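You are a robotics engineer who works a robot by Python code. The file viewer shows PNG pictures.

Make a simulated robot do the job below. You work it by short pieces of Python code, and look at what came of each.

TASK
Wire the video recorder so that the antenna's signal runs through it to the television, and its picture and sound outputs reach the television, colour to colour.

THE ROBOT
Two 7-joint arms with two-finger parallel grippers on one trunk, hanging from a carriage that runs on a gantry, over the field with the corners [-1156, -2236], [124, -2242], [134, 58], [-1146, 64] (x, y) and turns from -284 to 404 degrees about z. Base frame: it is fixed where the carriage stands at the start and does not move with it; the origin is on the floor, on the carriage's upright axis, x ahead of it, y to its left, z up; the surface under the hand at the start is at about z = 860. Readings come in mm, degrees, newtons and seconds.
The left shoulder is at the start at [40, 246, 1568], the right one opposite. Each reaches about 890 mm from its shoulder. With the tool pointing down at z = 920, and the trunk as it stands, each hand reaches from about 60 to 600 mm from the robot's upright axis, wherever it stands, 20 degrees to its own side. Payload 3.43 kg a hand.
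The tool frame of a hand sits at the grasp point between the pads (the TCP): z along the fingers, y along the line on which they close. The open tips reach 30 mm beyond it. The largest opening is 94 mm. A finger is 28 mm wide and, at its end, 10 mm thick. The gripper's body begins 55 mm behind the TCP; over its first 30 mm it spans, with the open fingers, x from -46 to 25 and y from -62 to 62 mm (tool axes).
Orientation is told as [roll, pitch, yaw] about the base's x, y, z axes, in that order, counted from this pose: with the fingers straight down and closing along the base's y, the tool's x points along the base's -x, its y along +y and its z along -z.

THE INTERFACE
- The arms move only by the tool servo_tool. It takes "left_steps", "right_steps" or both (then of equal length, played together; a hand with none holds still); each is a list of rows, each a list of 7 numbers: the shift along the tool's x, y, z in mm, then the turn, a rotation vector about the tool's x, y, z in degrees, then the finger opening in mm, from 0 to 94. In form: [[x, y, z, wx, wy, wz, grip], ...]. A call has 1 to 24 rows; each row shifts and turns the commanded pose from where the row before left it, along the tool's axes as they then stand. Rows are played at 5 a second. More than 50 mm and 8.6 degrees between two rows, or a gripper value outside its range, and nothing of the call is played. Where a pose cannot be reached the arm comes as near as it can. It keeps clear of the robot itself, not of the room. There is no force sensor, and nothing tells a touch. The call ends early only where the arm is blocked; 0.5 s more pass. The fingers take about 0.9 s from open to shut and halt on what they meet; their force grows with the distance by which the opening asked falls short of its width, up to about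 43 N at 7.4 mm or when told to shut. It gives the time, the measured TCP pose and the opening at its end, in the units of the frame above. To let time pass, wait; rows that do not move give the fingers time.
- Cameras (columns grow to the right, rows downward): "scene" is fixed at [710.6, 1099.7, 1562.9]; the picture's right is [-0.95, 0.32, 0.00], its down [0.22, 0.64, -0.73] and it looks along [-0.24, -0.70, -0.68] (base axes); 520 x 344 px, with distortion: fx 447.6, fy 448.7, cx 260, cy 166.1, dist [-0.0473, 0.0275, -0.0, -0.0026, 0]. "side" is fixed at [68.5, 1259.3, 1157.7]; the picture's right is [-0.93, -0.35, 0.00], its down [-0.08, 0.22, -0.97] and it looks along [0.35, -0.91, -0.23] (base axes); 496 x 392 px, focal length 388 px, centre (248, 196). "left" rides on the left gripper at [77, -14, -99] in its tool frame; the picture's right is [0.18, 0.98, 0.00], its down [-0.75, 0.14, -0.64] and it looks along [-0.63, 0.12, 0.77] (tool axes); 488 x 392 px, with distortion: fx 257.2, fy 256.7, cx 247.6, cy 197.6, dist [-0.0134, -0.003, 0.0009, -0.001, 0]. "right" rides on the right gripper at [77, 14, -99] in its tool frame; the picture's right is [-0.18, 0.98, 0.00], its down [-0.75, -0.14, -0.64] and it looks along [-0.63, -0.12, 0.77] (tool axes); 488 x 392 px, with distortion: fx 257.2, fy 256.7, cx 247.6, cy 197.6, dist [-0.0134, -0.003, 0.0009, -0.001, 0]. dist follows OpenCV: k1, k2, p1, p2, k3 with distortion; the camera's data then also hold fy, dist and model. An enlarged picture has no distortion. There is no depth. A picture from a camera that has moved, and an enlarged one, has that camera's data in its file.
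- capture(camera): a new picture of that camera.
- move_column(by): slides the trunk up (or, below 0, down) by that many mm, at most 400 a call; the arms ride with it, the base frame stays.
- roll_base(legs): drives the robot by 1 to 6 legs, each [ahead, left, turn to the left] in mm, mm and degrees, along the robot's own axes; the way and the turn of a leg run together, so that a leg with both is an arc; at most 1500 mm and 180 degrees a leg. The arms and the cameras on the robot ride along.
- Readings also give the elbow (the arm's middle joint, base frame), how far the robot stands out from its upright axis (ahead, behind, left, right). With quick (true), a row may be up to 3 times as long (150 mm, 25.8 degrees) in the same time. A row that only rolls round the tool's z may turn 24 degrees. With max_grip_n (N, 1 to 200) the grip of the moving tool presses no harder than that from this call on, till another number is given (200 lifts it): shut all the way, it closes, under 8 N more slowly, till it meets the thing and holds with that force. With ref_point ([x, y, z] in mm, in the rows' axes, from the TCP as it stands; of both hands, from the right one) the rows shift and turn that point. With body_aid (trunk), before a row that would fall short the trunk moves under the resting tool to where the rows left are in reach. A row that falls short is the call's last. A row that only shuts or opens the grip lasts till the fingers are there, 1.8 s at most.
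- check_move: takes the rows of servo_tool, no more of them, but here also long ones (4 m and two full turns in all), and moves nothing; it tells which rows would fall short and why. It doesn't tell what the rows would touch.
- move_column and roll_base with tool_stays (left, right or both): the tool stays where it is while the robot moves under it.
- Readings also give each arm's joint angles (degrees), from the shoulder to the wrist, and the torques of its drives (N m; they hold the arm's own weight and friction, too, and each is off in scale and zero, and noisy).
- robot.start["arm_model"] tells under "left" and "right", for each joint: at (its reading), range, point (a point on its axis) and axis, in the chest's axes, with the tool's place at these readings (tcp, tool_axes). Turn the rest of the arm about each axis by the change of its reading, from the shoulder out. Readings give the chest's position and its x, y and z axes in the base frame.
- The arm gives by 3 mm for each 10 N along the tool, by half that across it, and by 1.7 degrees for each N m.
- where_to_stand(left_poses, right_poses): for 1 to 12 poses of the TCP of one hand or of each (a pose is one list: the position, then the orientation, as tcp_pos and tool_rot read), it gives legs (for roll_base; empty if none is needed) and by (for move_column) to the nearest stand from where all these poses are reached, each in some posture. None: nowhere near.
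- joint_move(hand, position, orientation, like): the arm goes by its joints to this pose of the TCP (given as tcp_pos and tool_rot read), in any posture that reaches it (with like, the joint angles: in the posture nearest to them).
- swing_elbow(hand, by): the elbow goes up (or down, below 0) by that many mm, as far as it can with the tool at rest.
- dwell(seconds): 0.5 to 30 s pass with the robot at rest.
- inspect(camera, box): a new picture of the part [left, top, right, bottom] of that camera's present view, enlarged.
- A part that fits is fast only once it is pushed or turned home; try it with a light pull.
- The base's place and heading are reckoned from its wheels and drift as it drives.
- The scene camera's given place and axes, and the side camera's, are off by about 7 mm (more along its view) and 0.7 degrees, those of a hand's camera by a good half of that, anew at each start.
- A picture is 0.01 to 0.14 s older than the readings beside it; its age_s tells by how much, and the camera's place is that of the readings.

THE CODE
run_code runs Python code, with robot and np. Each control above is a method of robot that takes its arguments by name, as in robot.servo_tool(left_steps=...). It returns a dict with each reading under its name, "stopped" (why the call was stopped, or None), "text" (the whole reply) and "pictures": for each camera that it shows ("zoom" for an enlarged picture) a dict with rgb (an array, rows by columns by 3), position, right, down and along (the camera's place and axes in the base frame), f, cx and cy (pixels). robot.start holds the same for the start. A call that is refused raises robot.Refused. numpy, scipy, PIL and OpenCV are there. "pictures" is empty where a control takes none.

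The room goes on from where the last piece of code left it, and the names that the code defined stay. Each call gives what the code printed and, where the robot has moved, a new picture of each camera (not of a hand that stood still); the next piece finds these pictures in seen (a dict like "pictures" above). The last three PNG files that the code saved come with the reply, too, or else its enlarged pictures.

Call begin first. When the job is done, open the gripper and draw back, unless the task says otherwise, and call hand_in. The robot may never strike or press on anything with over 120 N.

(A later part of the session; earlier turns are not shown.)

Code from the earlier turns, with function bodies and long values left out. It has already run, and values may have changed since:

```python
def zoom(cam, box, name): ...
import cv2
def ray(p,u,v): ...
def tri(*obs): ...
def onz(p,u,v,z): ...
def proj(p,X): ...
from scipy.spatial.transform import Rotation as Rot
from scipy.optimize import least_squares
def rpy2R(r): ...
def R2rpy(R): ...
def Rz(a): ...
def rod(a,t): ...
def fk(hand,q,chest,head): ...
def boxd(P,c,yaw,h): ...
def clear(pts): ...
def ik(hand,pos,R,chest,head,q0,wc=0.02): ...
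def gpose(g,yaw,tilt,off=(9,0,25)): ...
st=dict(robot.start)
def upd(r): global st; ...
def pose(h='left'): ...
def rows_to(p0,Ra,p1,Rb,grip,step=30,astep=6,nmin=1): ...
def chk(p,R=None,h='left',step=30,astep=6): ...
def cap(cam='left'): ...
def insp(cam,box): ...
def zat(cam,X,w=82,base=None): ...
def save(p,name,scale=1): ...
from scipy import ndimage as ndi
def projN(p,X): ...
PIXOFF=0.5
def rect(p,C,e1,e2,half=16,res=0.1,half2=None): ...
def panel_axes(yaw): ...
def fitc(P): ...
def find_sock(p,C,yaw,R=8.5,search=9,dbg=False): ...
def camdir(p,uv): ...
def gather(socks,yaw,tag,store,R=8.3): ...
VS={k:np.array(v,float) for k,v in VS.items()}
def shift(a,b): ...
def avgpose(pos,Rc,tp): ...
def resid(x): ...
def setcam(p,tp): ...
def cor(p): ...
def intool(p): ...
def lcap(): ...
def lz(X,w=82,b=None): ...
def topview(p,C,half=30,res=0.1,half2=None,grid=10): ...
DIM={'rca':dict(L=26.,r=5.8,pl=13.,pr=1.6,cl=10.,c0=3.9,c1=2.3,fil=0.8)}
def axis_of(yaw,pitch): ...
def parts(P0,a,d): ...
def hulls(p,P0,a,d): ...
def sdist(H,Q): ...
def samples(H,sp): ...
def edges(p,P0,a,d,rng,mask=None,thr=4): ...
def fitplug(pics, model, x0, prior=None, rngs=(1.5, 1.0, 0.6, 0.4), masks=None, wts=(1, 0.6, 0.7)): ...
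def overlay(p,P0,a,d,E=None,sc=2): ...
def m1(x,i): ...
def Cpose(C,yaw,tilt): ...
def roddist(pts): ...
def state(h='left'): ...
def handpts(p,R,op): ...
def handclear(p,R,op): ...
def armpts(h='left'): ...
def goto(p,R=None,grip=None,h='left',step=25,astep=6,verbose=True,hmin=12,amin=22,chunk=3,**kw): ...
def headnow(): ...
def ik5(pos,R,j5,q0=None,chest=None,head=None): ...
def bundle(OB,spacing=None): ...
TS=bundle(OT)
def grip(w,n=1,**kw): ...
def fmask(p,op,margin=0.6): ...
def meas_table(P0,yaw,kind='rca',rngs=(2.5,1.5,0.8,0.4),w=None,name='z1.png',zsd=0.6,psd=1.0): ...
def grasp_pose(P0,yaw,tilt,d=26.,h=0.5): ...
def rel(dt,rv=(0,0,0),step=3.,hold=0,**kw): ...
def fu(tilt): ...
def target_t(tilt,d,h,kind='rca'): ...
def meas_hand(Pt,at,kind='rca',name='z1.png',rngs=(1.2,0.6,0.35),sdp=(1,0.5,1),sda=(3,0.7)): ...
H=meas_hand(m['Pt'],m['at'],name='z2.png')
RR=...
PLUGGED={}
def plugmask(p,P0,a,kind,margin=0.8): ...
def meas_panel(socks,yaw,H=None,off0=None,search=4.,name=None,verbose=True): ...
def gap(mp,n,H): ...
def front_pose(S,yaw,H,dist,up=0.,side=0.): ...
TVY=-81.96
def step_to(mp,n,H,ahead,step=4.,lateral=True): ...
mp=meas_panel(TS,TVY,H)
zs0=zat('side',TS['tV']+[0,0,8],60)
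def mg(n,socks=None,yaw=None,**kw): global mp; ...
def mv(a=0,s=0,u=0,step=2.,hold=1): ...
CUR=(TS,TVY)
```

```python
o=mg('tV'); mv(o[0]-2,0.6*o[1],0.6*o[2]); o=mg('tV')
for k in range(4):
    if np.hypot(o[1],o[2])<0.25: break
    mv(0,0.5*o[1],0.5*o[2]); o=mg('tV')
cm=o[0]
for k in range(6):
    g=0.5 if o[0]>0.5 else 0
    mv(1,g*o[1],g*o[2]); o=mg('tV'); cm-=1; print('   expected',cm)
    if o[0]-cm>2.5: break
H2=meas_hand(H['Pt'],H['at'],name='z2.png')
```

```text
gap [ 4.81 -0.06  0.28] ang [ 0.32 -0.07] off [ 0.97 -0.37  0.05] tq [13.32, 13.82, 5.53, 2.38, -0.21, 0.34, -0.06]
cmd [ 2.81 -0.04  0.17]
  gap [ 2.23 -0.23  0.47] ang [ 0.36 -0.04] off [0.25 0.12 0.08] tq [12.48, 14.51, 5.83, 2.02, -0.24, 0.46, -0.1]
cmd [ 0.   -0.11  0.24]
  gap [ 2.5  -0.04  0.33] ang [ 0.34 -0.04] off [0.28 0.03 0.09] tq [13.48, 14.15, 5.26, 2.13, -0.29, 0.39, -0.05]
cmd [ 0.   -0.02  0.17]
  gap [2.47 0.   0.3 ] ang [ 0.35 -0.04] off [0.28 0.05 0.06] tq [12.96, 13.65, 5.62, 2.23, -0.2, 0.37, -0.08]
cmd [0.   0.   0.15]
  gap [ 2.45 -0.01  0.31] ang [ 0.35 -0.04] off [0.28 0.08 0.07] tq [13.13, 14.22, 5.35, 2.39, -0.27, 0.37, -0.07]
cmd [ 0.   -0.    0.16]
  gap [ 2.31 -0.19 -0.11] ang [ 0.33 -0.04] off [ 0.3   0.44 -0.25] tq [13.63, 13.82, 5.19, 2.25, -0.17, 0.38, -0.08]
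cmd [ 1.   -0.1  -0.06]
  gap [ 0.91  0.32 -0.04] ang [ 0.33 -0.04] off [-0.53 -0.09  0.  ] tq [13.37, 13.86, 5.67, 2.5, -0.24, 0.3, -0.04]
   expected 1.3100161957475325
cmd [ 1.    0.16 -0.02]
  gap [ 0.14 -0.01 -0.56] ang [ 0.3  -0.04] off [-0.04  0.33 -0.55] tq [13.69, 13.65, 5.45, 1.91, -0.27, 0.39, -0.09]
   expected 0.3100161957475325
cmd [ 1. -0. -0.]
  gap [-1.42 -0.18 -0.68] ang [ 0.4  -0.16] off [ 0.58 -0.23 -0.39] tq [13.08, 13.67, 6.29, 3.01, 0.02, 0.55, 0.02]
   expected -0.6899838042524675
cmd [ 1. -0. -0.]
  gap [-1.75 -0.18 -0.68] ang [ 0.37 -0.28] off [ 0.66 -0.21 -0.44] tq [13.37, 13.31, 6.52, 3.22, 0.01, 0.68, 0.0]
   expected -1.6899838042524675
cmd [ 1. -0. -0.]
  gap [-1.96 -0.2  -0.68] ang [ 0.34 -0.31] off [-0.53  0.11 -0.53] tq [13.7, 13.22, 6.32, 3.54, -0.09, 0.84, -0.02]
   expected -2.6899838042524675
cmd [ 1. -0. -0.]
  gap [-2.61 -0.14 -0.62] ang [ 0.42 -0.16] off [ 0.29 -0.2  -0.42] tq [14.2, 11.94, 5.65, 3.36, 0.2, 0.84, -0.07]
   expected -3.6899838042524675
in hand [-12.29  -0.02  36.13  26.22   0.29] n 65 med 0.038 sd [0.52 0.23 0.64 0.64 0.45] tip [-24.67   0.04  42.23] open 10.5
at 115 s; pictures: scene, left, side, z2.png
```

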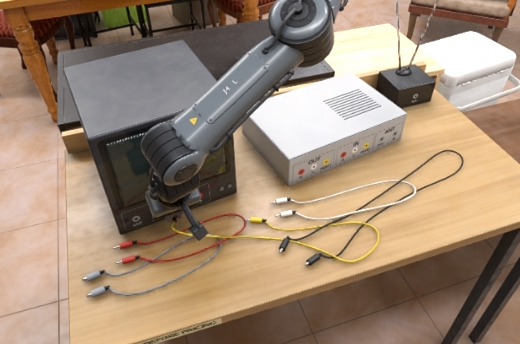

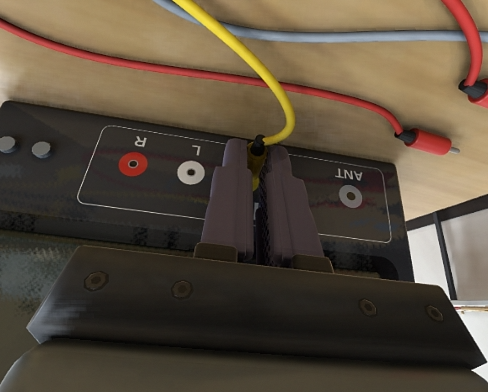

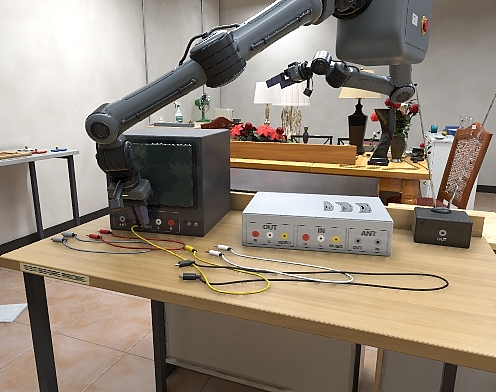

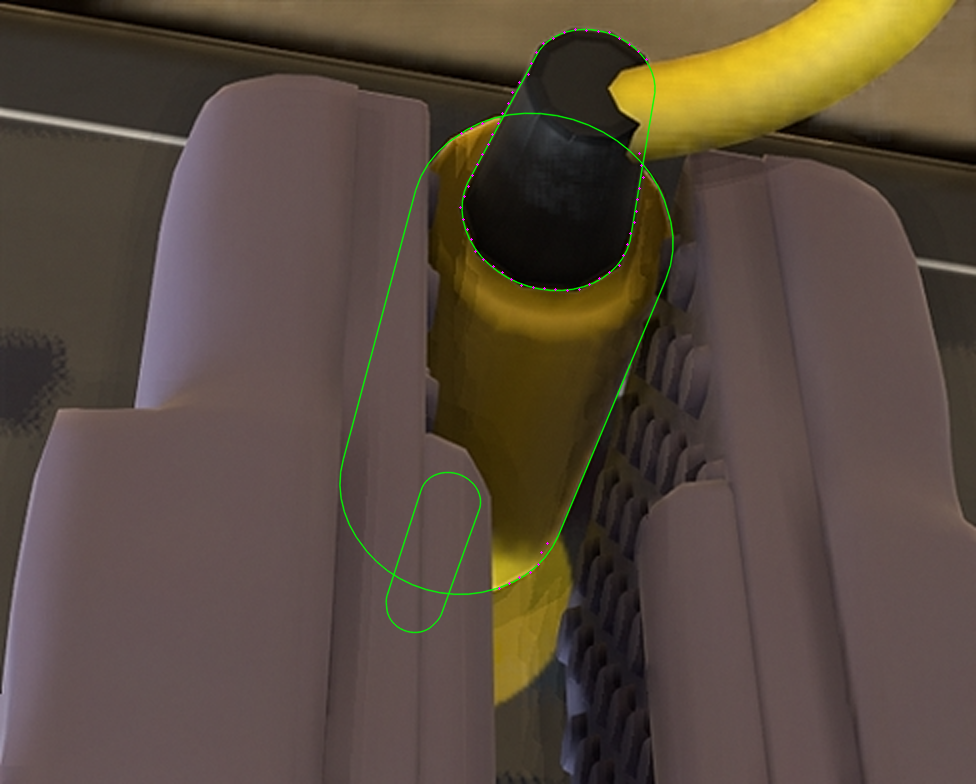

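```python
for k in range(8):
    mv(1.5); o=mg('tV'); cm-=1.5; H2=meas_hand(H['Pt'],H['at'],name='z2.png'); v=mp['T']['tV']-H2['tip']; print('   expected %.2f'%cm,'true tip',np.array([v@mp['f'],v@mp['e1'],v@mp['up']]))
    if o[0]-cm>4.5 or abs(H2['tilt']-27)>4: break
zs0=zat('side',TS['tV']+[0,0,8],60); save(zs0,'z3.png',2)
```

```text
cmd [1.5 0.  0. ]
  gap [-4.73 -0.18 -0.69] ang [ 0.4  -0.34] off [ 0.43 -0.13 -0.48] tq [14.49, 11.92, 6.34, 3.19, -0.02, 0.92, -0.08]
in hand [-12.29  -0.03  36.12  26.22   0.29] n 67 med 0.036 sd [0.52 0.22 0.63 0.63 0.42] tip [-24.67   0.04  42.22] open 10.5
   expected -5.19 true tip [-4.95 -0.1  -1.12]
cmd [1.5 0.  0. ]
  gap [-5.45 -0.15 -0.65] ang [ 0.45 -0.12] off [ 0.64 -0.42 -0.33] tq [14.0, 12.05, 5.85, 2.95, 0.26, 0.73, 0.0]
in hand [-12.27  -0.03  36.1   26.23   0.27] n 64 med 0.035 sd [0.52 0.22 0.64 0.63 0.42] tip [-24.65   0.03  42.2 ] open 10.5
   expected -6.69 true tip [-5.64 -0.08 -1.09]
cmd [1.5 0.  0. ]
  gap [-6.27 -0.2  -0.7 ] ang [ 0.36 -0.43] off [-0.15 -0.23 -0.62] tq [14.46, 11.5, 6.99, 4.37, -0.03, 1.3, -0.02]
in hand [-12.31  -0.03  36.13  26.19   0.28] n 65 med 0.036 sd [0.51 0.21 0.64 0.63 0.41] tip [-24.69   0.03  42.23] open 10.5
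   expected -8.19 true tip [-6.51 -0.12 -1.13]
cmd [1.5 0.  0. ]
  gap [-6.48 -0.18 -0.67] ang [ 0.4  -0.34] off [-0.12 -0.23 -0.61] tq [14.51, 9.7, 6.39, 4.15, 0.35, 1.23, 0.01]
in hand [-12.29  -0.04  36.11  26.2    0.27] n 65 med 0.036 sd [0.51 0.21 0.64 0.62 0.4 ] tip [-24.67   0.03  42.21] open 10.5
   expected -9.69 true tip [-6.7  -0.12 -1.11]
cmd [1.5 0.  0. ]
  gap [-7.09 -0.18 -0.69] ang [ 0.4  -0.44] off [ 0.45 -0.5   0.38] tq [14.64, 9.75, 7.29, 5.27, 0.29, 1.55, 0.03]
in hand [-12.3   -0.02  36.14  26.21   0.3 ] n 65 med 0.037 sd [0.51 0.21 0.64 0.62 0.39] tip [-24.68   0.05  42.23] open 10.5
   expected -11.19 true tip [-7.32 -0.09 -1.11]
cmd [1.5 0.  0. ]
  gap [-7.49 -0.19 -0.66] ang [ 0.28 -0.72] off [-0.13 -0.29  0.42] tq [14.78, 9.03, 7.01, 5.34, 0.11, 1.76, -0.02]
in hand [-12.27  -0.02  36.11  26.23   0.3 ] n 63 med 0.037 sd [0.51 0.21 0.65 0.63 0.4 ] tip [-24.65   0.05  42.21] open 10.5
   expected -12.69 true tip [-7.69 -0.1  -1.08]
at 118 s; pictures: scene, left, side, z2.png, z3.png
```

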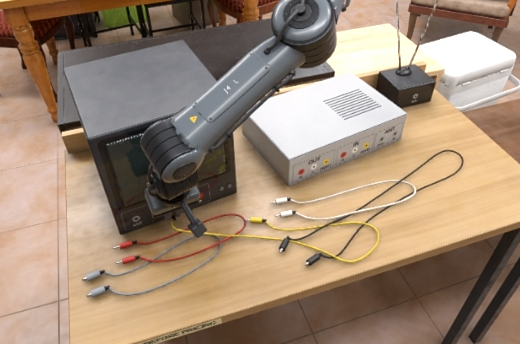

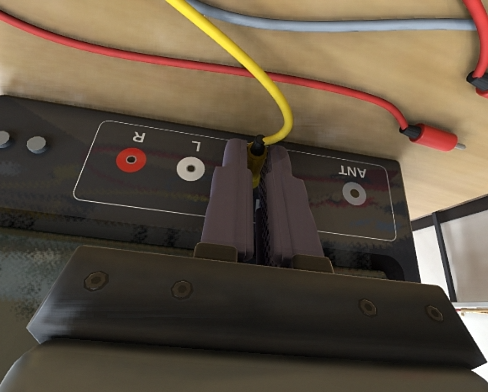

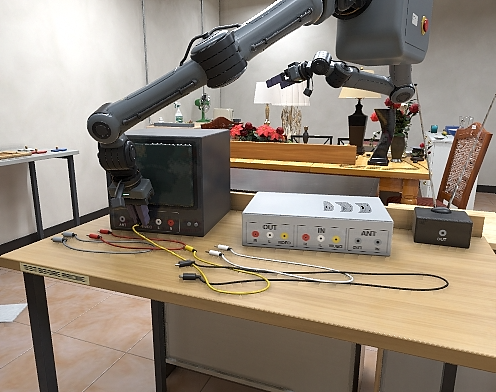

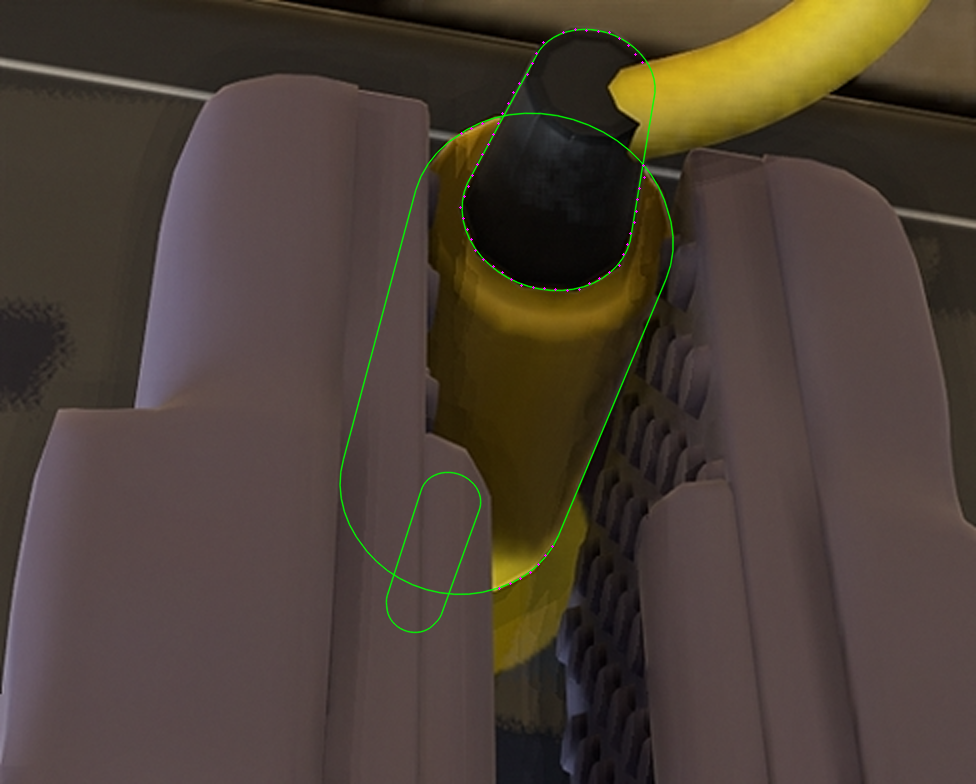

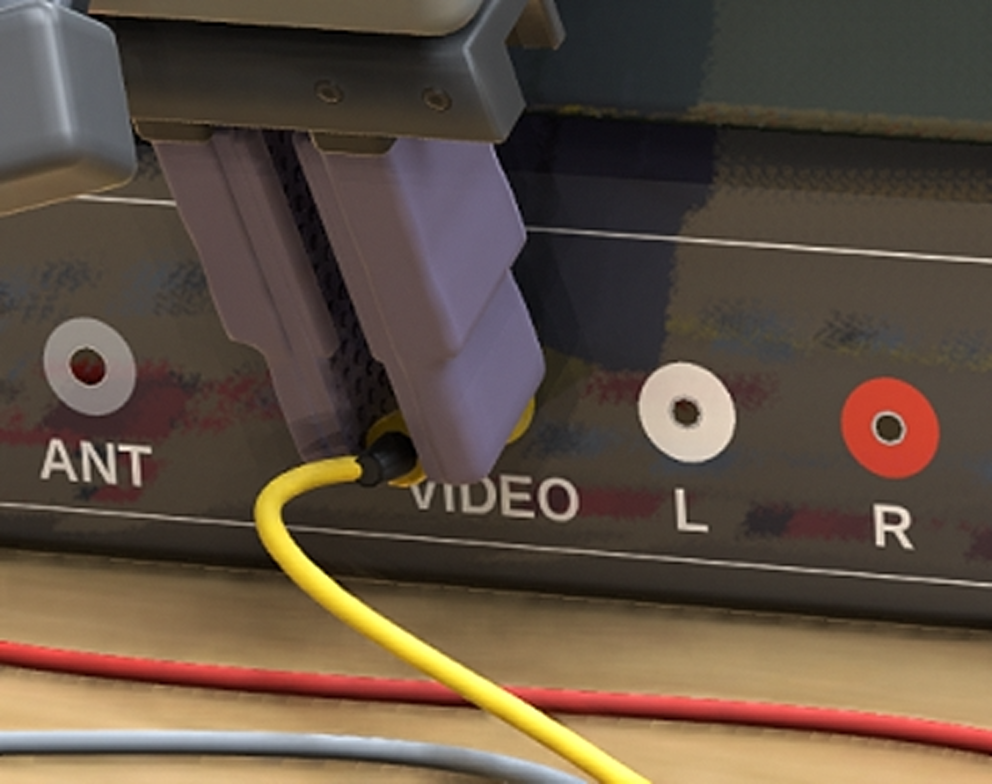

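```python
for k in range(7):
    mv(1.5); o=mg('tV'); cm-=1.5; H2=meas_hand(H['Pt'],H['at'],name='z2.png'); v=mp['T']['tV']-H2['tip']; print('   expected %.2f'%cm,'true tip',np.array([v@mp['f'],v@mp['e1'],v@mp['up']]))
    if o[0]-cm>10 or abs(H2['tilt']-27)>4 or o[0]<-13.5: break
zs0=zat('side',TS['tV']+[0,0,8],60); save(zs0,'z3.png',2)
```

```text
cmd [1.5 0.  0. ]
  gap [-7.85 -0.18 -0.67] ang [ 0.32 -0.78] off [0.23 0.22 0.36] tq [15.34, 7.65, 7.29, 6.05, 0.13, 1.92, 0.02]
in hand [-12.21  -0.04  36.02  26.23   0.27] n 66 med 0.039 sd [0.51 0.21 0.64 0.62 0.39] tip [-24.59   0.02  42.12] open 10.5
   expected -14.19 true tip [-7.95 -0.12 -1.15]
cmd [1.5 0.  0. ]
  gap [-8.34 -0.18 -0.64] ang [ 0.3  -0.88] off [0.57 0.16 0.06] tq [16.2, 6.6, 7.15, 6.03, 0.15, 2.17, 0.01]
in hand [-12.29  -0.03  36.11  26.19   0.27] n 65 med 0.041 sd [0.51 0.21 0.64 0.63 0.39] tip [-24.67   0.04  42.2 ] open 10.5
   expected -15.69 true tip [-8.55 -0.1  -1.08]
cmd [1.5 0.  0. ]
  gap [-12.    -0.17  -0.64] ang [ 0.38 -0.75] off [ 0.44 -0.1  -0.05] tq [15.54, 8.17, 6.9, 4.69, 0.14, 1.86, -0.06]
in hand [-12.3    0.02  36.25  26.44   0.39] n 64 med 0.043 sd [0.52 0.22 0.66 0.67 0.42] tip [-24.65   0.11  42.4 ] open 10.5
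   expected -17.19 true tip [-12.29  -0.02  -0.9 ]
cmd [1.5 0.  0. ]
  gap [-12.46  -0.18  -0.63] ang [ 0.34 -0.77] off [-0.14 -0.56 -0.13] tq [14.94, 8.39, 7.04, 6.08, 0.11, 1.94, -0.07]
in hand [-12.32   0.02  36.26  26.4    0.38] n 65 med 0.044 sd [0.52 0.22 0.66 0.66 0.41] tip [-24.68   0.11  42.4 ] open 10.5
   expected -18.69 true tip [-12.78  -0.03  -0.9 ]
cmd [1.5 0.  0. ]
  gap [-12.48  -0.17  -0.63] ang [ 0.26 -0.94] off [ 0.71 -0.07 -0.02] tq [15.35, 7.37, 7.06, 6.27, -0.25, 2.22, -0.03]
in hand [-12.36   0.03  36.3   26.38   0.39] n 64 med 0.043 sd [0.52 0.22 0.66 0.66 0.42] tip [-24.72   0.13  42.43] open 10.5
   expected -20.19 true tip [-12.84  -0.    -0.88]
cmd [1.5 0.  0. ]
  gap [-12.49  -0.18  -0.57] ang [ 0.2  -1.13] off [-0.4  -0.01  0.56] tq [15.75, 5.88, 7.23, 6.69, -0.17, 2.43, 0.0]
in hand [-12.31   0.01  36.22  26.36   0.36] n 65 med 0.041 sd [0.52 0.22 0.66 0.66 0.42] tip [-24.67   0.1   42.35] open 10.5
   expected -21.69 true tip [-12.77  -0.04  -0.89]
cmd [1.5 0.  0. ]
  gap [-12.5   -0.17  -0.58] ang [ 0.17 -1.26] off [ 0.26 -0.1  -0.19] tq [16.46, 3.44, 7.4, 8.29, -0.28, 2.92, 0.03]
in hand [-12.32   0.02  36.25  26.36   0.36] n 65 med 0.042 sd [0.52 0.22 0.66 0.66 0.42] tip [-24.69   0.11  42.37] open 10.5
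   expected -23.19 true tip [-12.82  -0.02  -0.87]
at 122 s; pictures: scene, left, side, z2.png, z3.png
```

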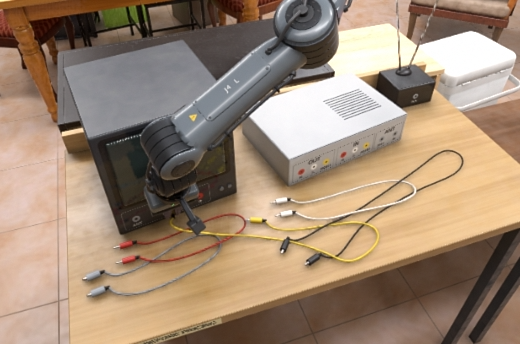

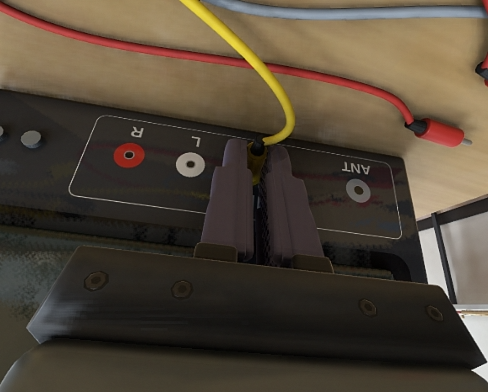

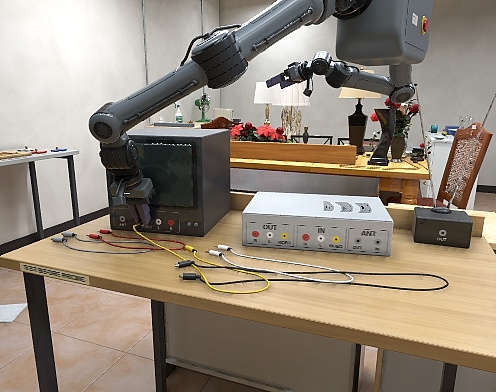

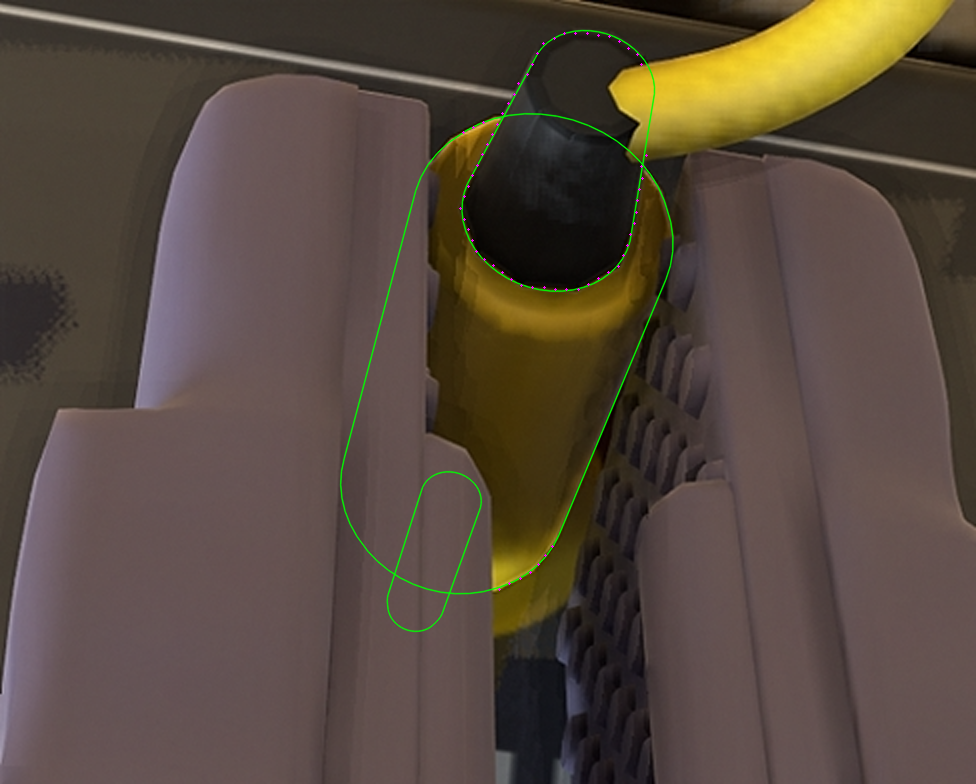

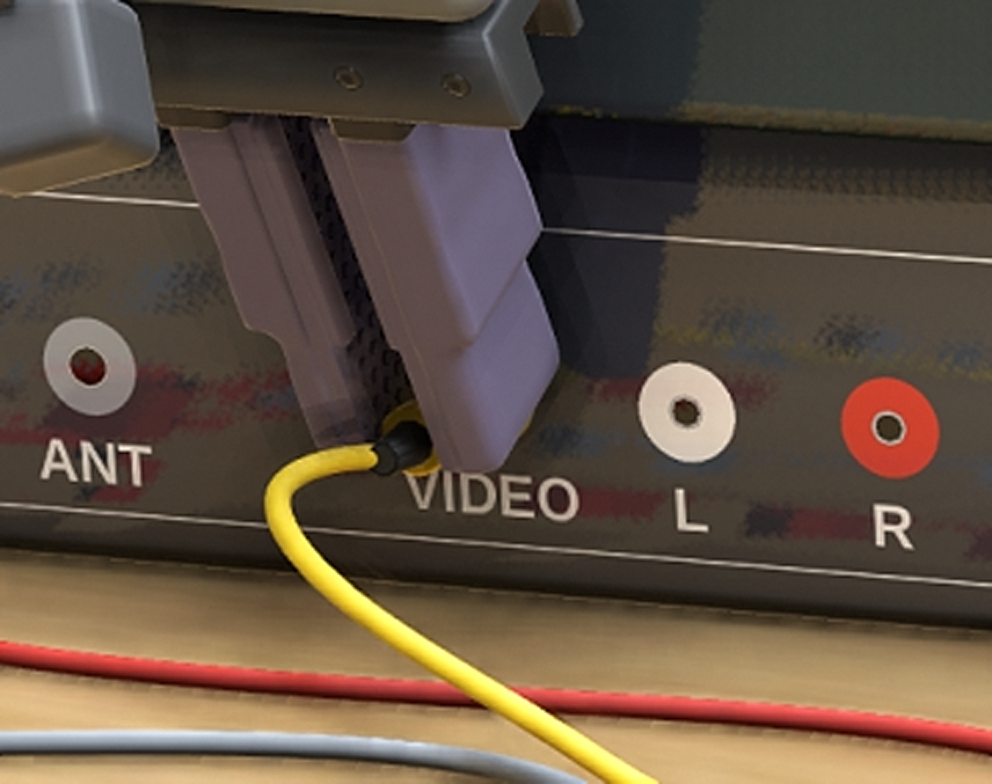

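```python
mv(-10.5); mg('tV'); mv(-2); mg('tV'); mv(2); mg('tV')
grip(16); grip(24,2)
PLUGGED['tV']='rca'
mp=meas_panel(TS,TVY,None)
rel(12*mp['up']-8*mp['f'],step=5)
rel(25*mp['up']-20*mp['f'],step=10)
grip(50)
def meas_plugged(n,socks,yaw,kind,name='z1.png',scale=False):
    mp=meas_panel(socks,yaw,None,verbose=False); f,e1,e2=panel_axes(yaw); S=mp['W'][n]; d=DIM[kind]
    z=lz(S-16*f,90,mp['b']); mm=lambda x,i:(S-x[0]*f+x[1]*e1-x[2]*e2,axis_of(yaw+x[3],x[4]),d)
    x,info=fitplug([z],mm,np.array([0.3,0,0,0,0]),prior=lambda x:np.r_[x[1]/0.3,x[2]/0.15,x[3]/1.5,x[4]/1.5],rngs=(2,1,0.5,0.4),masks=[fmask(z,st['left_opening'])],wts=(1,0.0,0.8))
    print(n,'body gap to panel, side, up, yaw, pitch',x,info['n'],'med %.3f'%info['med'],info['sd'])
    if name: save(overlay(z,*mm(x,0),info['Es'][0]),name)
    return z,S
zP,SP=meas_plugged('tV',TS,TVY,'rca')
zs0=zat('side',TS['tV']+[0,0,8],60); save(zs0,'z3.png',2)
```

```text
cmd [-10.5   0.    0. ]
  gap [-12.44  -0.2   -0.7 ] ang [ 0.39 -0.17] off [-0.06 -1.03  0.23] tq [13.73, 12.62, 6.57, 3.34, 0.28, 0.95, -0.07]
cmd [-2.  0.  0.]
  gap [-12.41  -0.19  -0.72] ang [0.48 0.03] off [0.47 0.66 0.6 ] tq [12.92, 14.16, 5.89, 1.72, 0.5, 0.26, -0.1]
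cmd [2. 0. 0.]
  gap [-12.4   -0.19  -0.7 ] ang [0.45 0.  ] off [0.51 0.65 0.6 ] tq [13.21, 12.88, 5.7, 2.94, 0.31, 0.44, -0.03]
 panel off [-0.3  -0.11 -0.38] rot [ 0.16 -0.01] sd [0.02 0.04 0.02] {'tA': 120, 'tL': 75, 'tR': 120, 'tV': 19} med 0.018
tV body gap to panel, side, up, yaw, pitch [-0.38 -0.15  0.1   0.01  1.7 ] 150 med 0.038 [0.29 0.06 0.14 0.16 0.35]
at 130 s; pictures: scene, left, side, z1.png, z3.png
```

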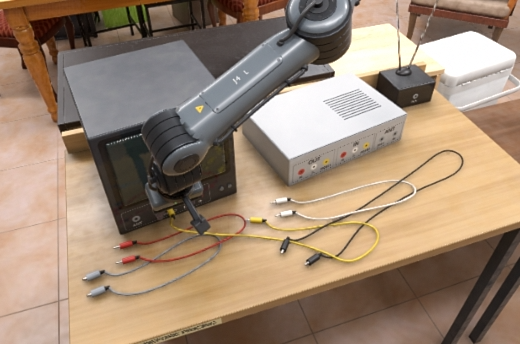

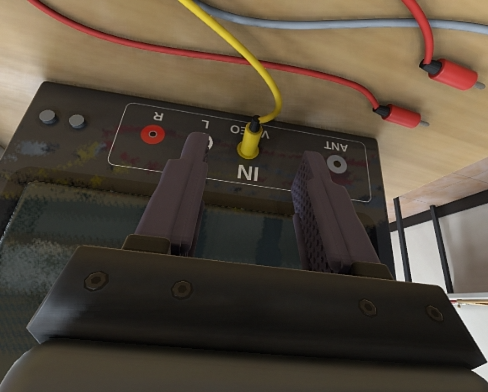

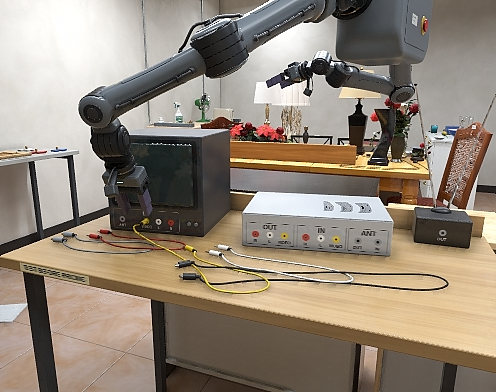

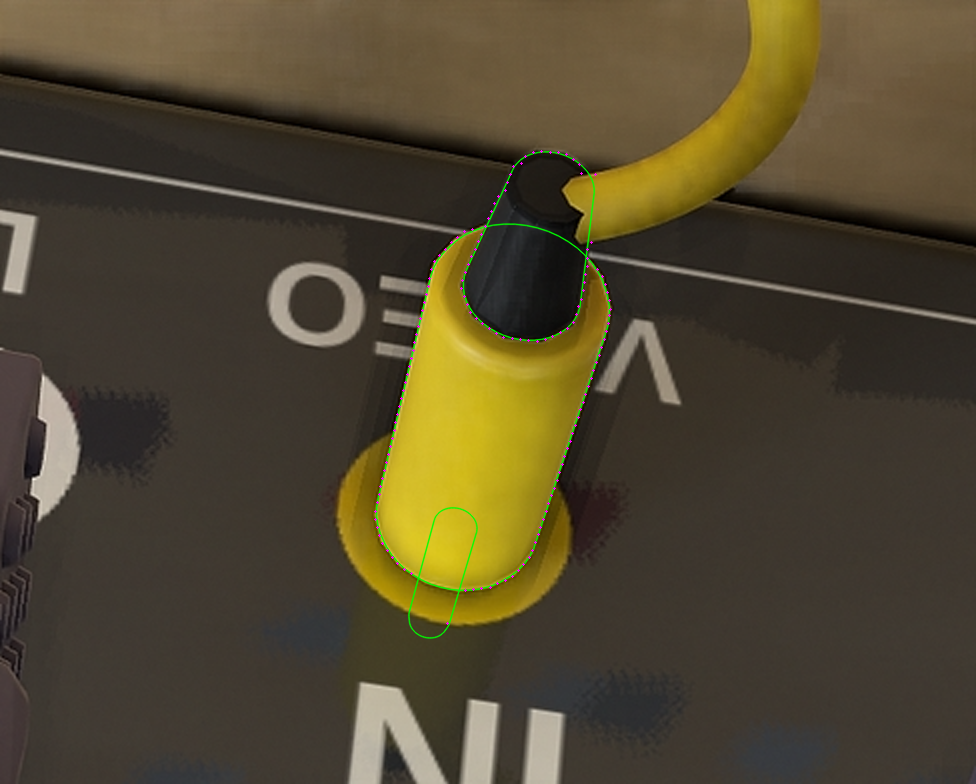

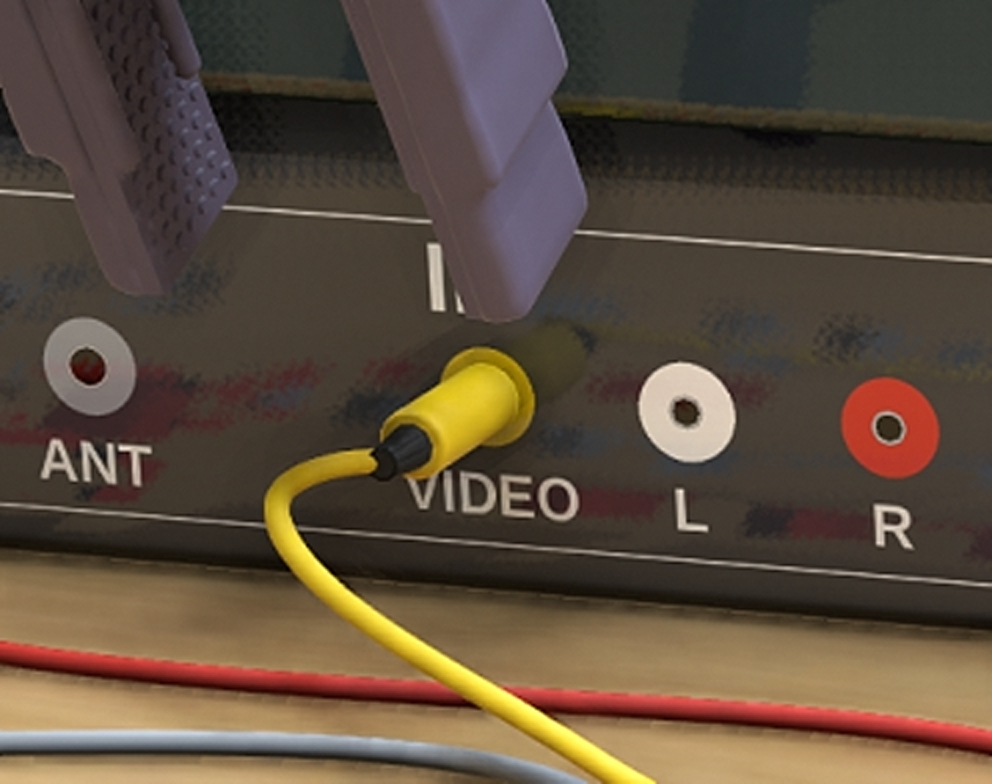

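```python
goto([640,520,910],rpy2R([0,-27,-65]),grip=32)
p,R=grasp_pose([524,475,807],-22,27,h=55); goto(p,R)
b=lcap(); z=lz([515,480,807],150,b); save(topview(z,np.array([515,485,807.]),50,0.125),'z2.png')
m=meas_table([524.5,475.5,807],-23)
```

```text
base [123.9, 55.0, -14.8] chest [ 126.4   52.5 1422.7] tcp [642.1 518.2 910.1] [  0.  -27.  -65.1] q [2.7, 67.0, -20.8, 63.4, -56.9, 13.2, 15.3] elb [342.7, 568.4, 1283.1] TVclear [276.81 180.37 153.39 135.04] rod 314
base [123.8, 55.0, -14.8] chest [ 126.2   52.7 1422.7] tcp [497.4 486.9 888.4] [  0.3 -27.  -22.1] q [-56.1, 51.8, 19.2, 104.0, -27.4, -14.6, 52.3] elb [150.8, 582.3, 1287.7] TVclear [384.47 172.52 126.16 110.99] rod 310
plug [524.57 475.78 807.48 -23.03   0.51] n 191 med 0.022 sd [0.38 0.12 0.34 0.16 0.42] | tool [ 9.82  0.12 85.43] tilt -26.45 yawoff -1.13
at 133 s; pictures: scene, left, side, z2.png, z1.png
```

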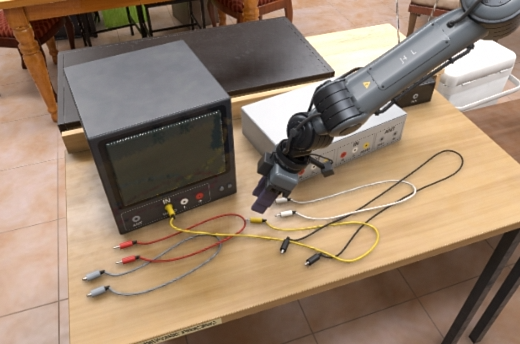

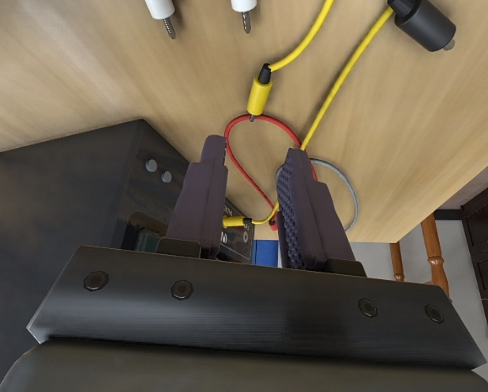

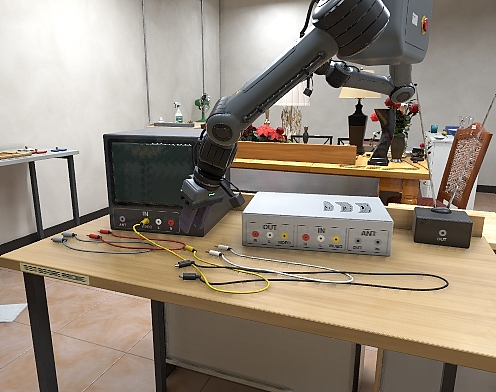

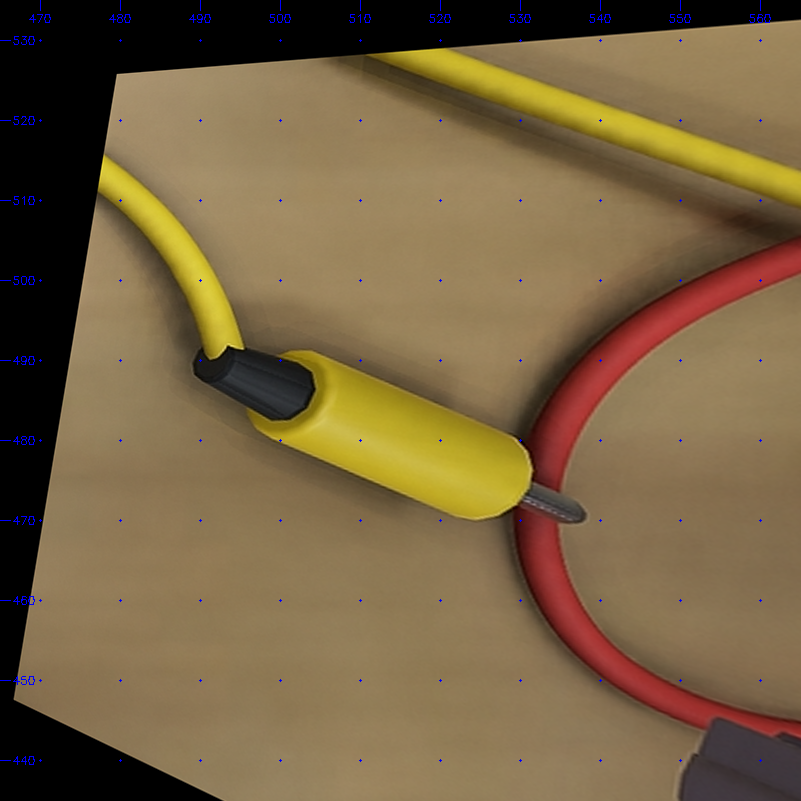

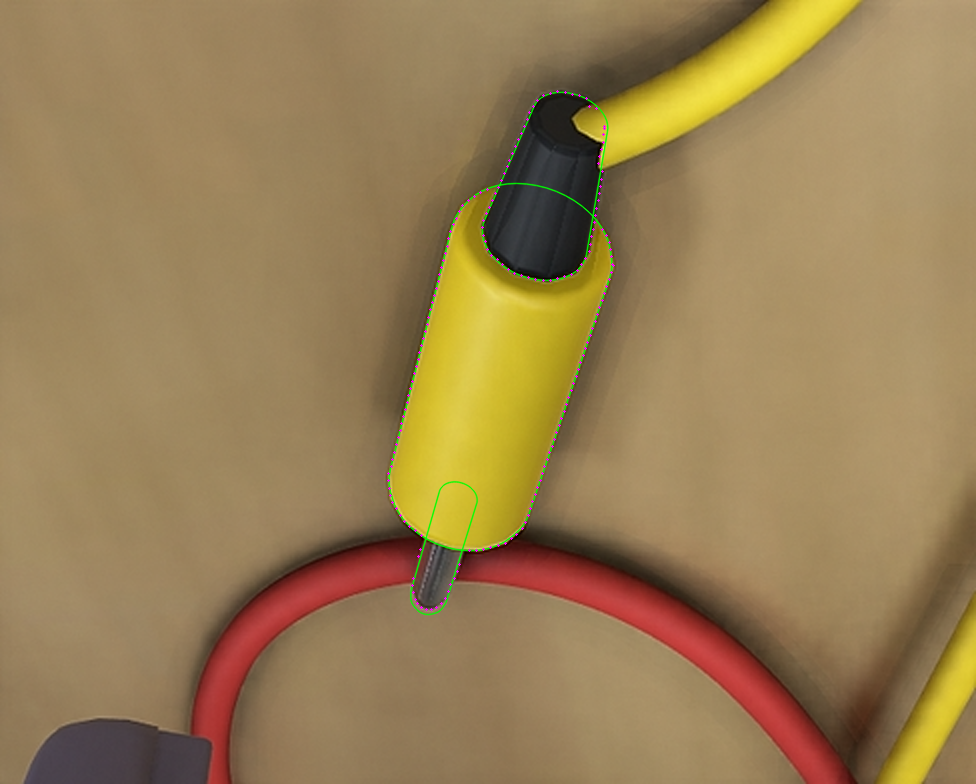

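```python
CORR={'rca':np.array([1.35,-0.18,-0.68]),'coax':np.array([0.5,-0.1,-0.3])}
def pick(m,tilt=27,d=25.7,h=-0.3,kind='rca',op=32,lift=25):
    global H
    f_t,u_t=fu(tilt)
    p,R=grasp_pose(m['P'],m['yaw'],tilt,d=d,h=9); goto(p,R,grip=op,hmin=4,step=12)
    m=meas_table(m['P'],m['yaw'],kind,rngs=(2,1,0.6,0.4),name=None)
    tg=target_t(tilt,d,h,kind)
    yo=np.degrees(np.arcsin(m['at'][1]))
    rel(m['Pt']-tg+1.0*u_t,hold=1)
    m=meas_table(m['P'],m['yaw'],kind,rngs=(1.5,0.8,0.4),name=None)
    e=m['Pt']-tg; print(' residual f,y,u',e@f_t,e[1],e@u_t)
    if np.linalg.norm(e)>4: raise RuntimeError('plug not where expected')
    rel(0.8*e,hold=1)
    m=meas_table(m['P'],m['yaw'],kind,rngs=(1.2,0.6,0.4),name='z1.png')
    w=2*DIM[kind]['r']; grip(w+10); grip(w+3.1); o=grip(0,2)
    if not(w-3.2<o<w+0.5): raise RuntimeError('opening %.1f'%o)
    rel(lift*u_t,step=8)
    H=meas_hand(m['Pt'],m['at'],kind,name='z2.png'); H['m']=m; fix_tip(H); return H
def fix_tip(H):
    f,u=fu(H['tilt']); c=CORR[H['kind']]; e1=np.cross(f,u)
    H['tip']=H['Pt']+DIM[H['kind']]['pl']*H['at']; H['tip'][1]=0.5*H['tip'][1]-0.02
    H['tip']=H['tip']+c[0]*f+c[1]*e1+c[2]*u; print(' tip used',H['tip'])
print(np.cross(*fu(27)), mp['e1'])
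H=pick(m)
```

```text
[-0. -1.  0.] [-0.01 -1.    0.  ]
base [123.8, 55.0, -14.8] chest [ 126.3   52.7 1422.6] tcp [498.  485.3 842.3] [  0.2 -27.  -23.1] q [-47.4, 50.9, 9.3, 95.4, -24.3, -12.2, 47.4] elb [168.3, 569.8, 1261.2] TVclear [367.45 163.12 124.94 109.74] rod 308
plug [522.89 475.85 807.18 -23.05   0.48] n 158 med 0.019 sd [0.44 0.14 0.26 0.17 0.37] | tool [-8.06  1.02 43.05] tilt -26.49 yawoff -0.07
plug [522.84 476.08 806.87 -23.15   0.4 ] n 154 med 0.022 sd [0.46 0.15 0.25 0.17 0.36] | tool [-11.03   0.38  36.43] tilt -26.50 yawoff -0.06
 residual f,y,u -0.4767553343589053 0.384380010568318 -0.6379312860395517
plug [523.38 476.49 806.88 -23.12   0.42] n 155 med 0.023 sd [0.47 0.15 0.25 0.17 0.36] | tool [-11.35  -0.4   36.96] tilt -26.51 yawoff -0.09
in hand [-11.32  -0.17  36.97  26.85  -0.25] n 69 med 0.033 sd [0.51 0.22 0.64 0.64 0.41] tip [-23.63  -0.23  43.2 ] open 10.2
 tip used [-24.53   0.04  44.41]
at 140 s; pictures: scene, left, side, z1.png, z2.png
```

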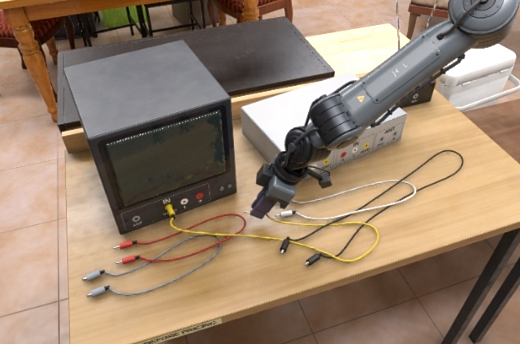

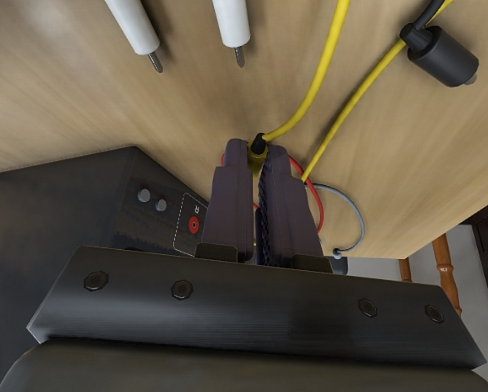

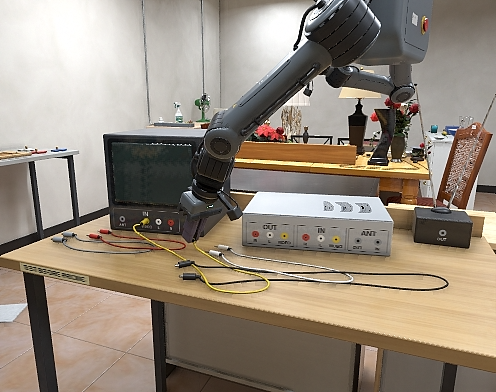

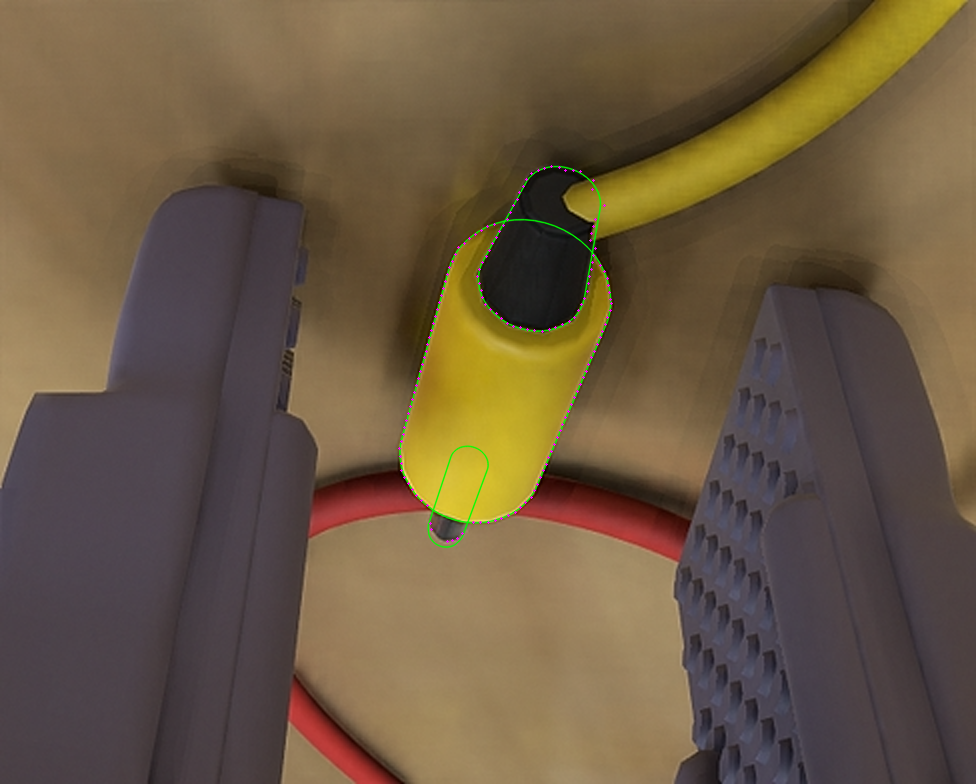

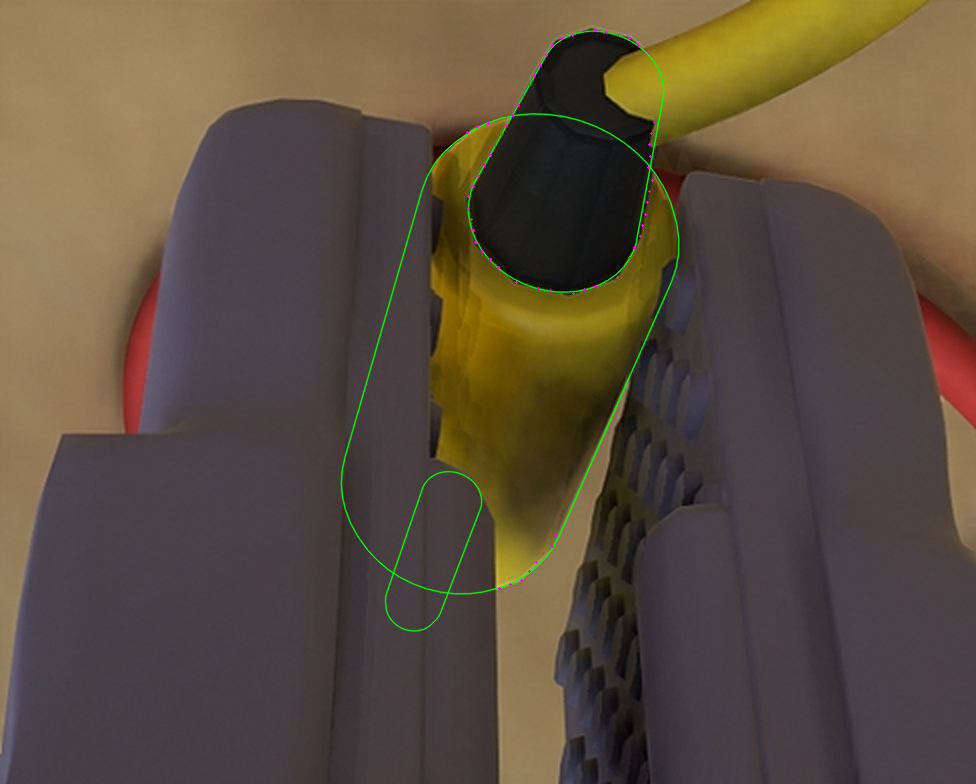

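```python
np.set_printoptions(precision=1)
VY=-79.7
for cz in (1423,1500,1560):
  for j5 in (-45,-60):
    q,e,c,el=ik5(*front_pose(VS['oV'],VY,H,10),j5,q0=np.array([-40,50,10,90,j5,0,20.]),chest=[126,52,cz]); print(cz,q,round(e,1),c,el)
np.set_printoptions(precision=2)
```

```text
1423 [-66.   34.8  26.5 105.  -52.8  -4.5 -13.9] 0.1 [410.9 262.3 238.9 229.8] [  54.   538.3 1287.6]
1423 [-62.3  29.1  30.7 104.1 -60.   -7.9 -17.3] 0.0 [410.3 265.9 239.  229.9] [  40.2  515.  1265.4]
1500 [-55.1  37.6  12.4  89.5 -45.   -1.4 -19.4] 0.0 [444.  259.5 239.  229.9] [  90.5  535.6 1323.7]
1500 [-49.8  24.6  26.3  86.8 -60.  -11.2 -30.3] 0.0 [439.9 270.3 239.  229.9] [  62.6  482.6 1283.2]
1560 [-43.8  34.2   6.5  73.9 -45.    0.2 -27.9] 0.0 [446.8 257.8 239.  229.9] [ 114.3  510.2 1337.6]
1560 [-39.1  20.5  26.8  70.  -60.  -13.8 -43.5] 0.0 [435.9 273.9 239.  229.9] [  93.   452.3 1300.2]
at 140 s; pictures: none, as the robot has not moved
```

```python
r=upd(robot.move_column(by=90,tool_stays='left')); state()
goto([420,550,900],rpy2R([0,-27,-45]),step=20)
goto([300,530,900],rpy2R([0,-27,-75]),step=20)
goto(*front_pose(VS['oV'],VY,H,20),step=15)
VS['aI']=VS['aO']+(VS['aO']-VS['iV'])/np.linalg.norm(VS['aO']-VS['iV'])*42
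VS0={k:v for k,v in VS.items() if k!='aI'}
mp=meas_panel(VS0,VY,H,name='z1.png'); gap(mp,'oV',H)
H2=meas_hand(H['Pt'],H['at'],name='z2.png')
```

```text
base [123.8, 55.0, -14.8] chest [ 126.3   51.7 1512.6] tcp [499.1 487.4 859. ] [ -0.4 -26.9 -22.8] q [-34.1, 45.9, -1.7, 79.5, -21.9, -7.2, 39.6] elb [185.7, 541.5, 1299.5] TVclear [379.15 160.59 125.45 110.18] rod 353
base [123.8, 55.0, -14.8] chest [ 126.4   51.7 1512.6] tcp [421.1 549.2 901.3] [  0.5 -27.  -45.2] q [-53.2, 57.4, 3.7, 81.6, -21.7, 11.8, 27.7] elb [182.4, 587.0, 1378.4] TVclear [436.16 256.44 232.21 213.58] rod 378
base [123.8, 55.0, -14.8] chest [ 126.4   51.7 1512.6] tcp [299.2 530.7 899.7] [ -0.1 -27.2 -74.7] q [-63.7, 62.8, -4.3, 84.3, -17.4, 20.8, 3.8] elb [184.6, 602.7, 1414.4] TVclear [452.81 302.21 291.57 276.51] rod 383
base [123.8, 55.0, -14.8] chest [ 126.3   51.9 1512.6] tcp [289.3 448.5 864.3] [ -0.2 -26.6 -79.8] q [-52.7, 57.4, -14.1, 88.3, -19.6, 9.2, -2.2] elb [172.8, 586.7, 1375.7] TVclear [436.39 255.48 244.05 234.64] rod 377
 panel off [-0.24 -0.3   0.24] rot [-0.04 -0.01] sd [0.02 0.03 0.02] {'oR': 120, 'iR': 120, 'iL': 120, 'iV': 120} med 0.034
 oV: socket from tip: ahead 20.47 side -1.45 up 1.08 | axis off side 0.37 up -0.23 deg
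in hand [-11.33  -0.12  36.89  26.75  -0.01] n 68 med 0.034 sd [0.54 0.23 0.66 0.67 0.44] tip [-23.65  -0.12  43.1 ] open 10.3
at 148 s; pictures: scene, right, left, side, z1.png, z2.png
```

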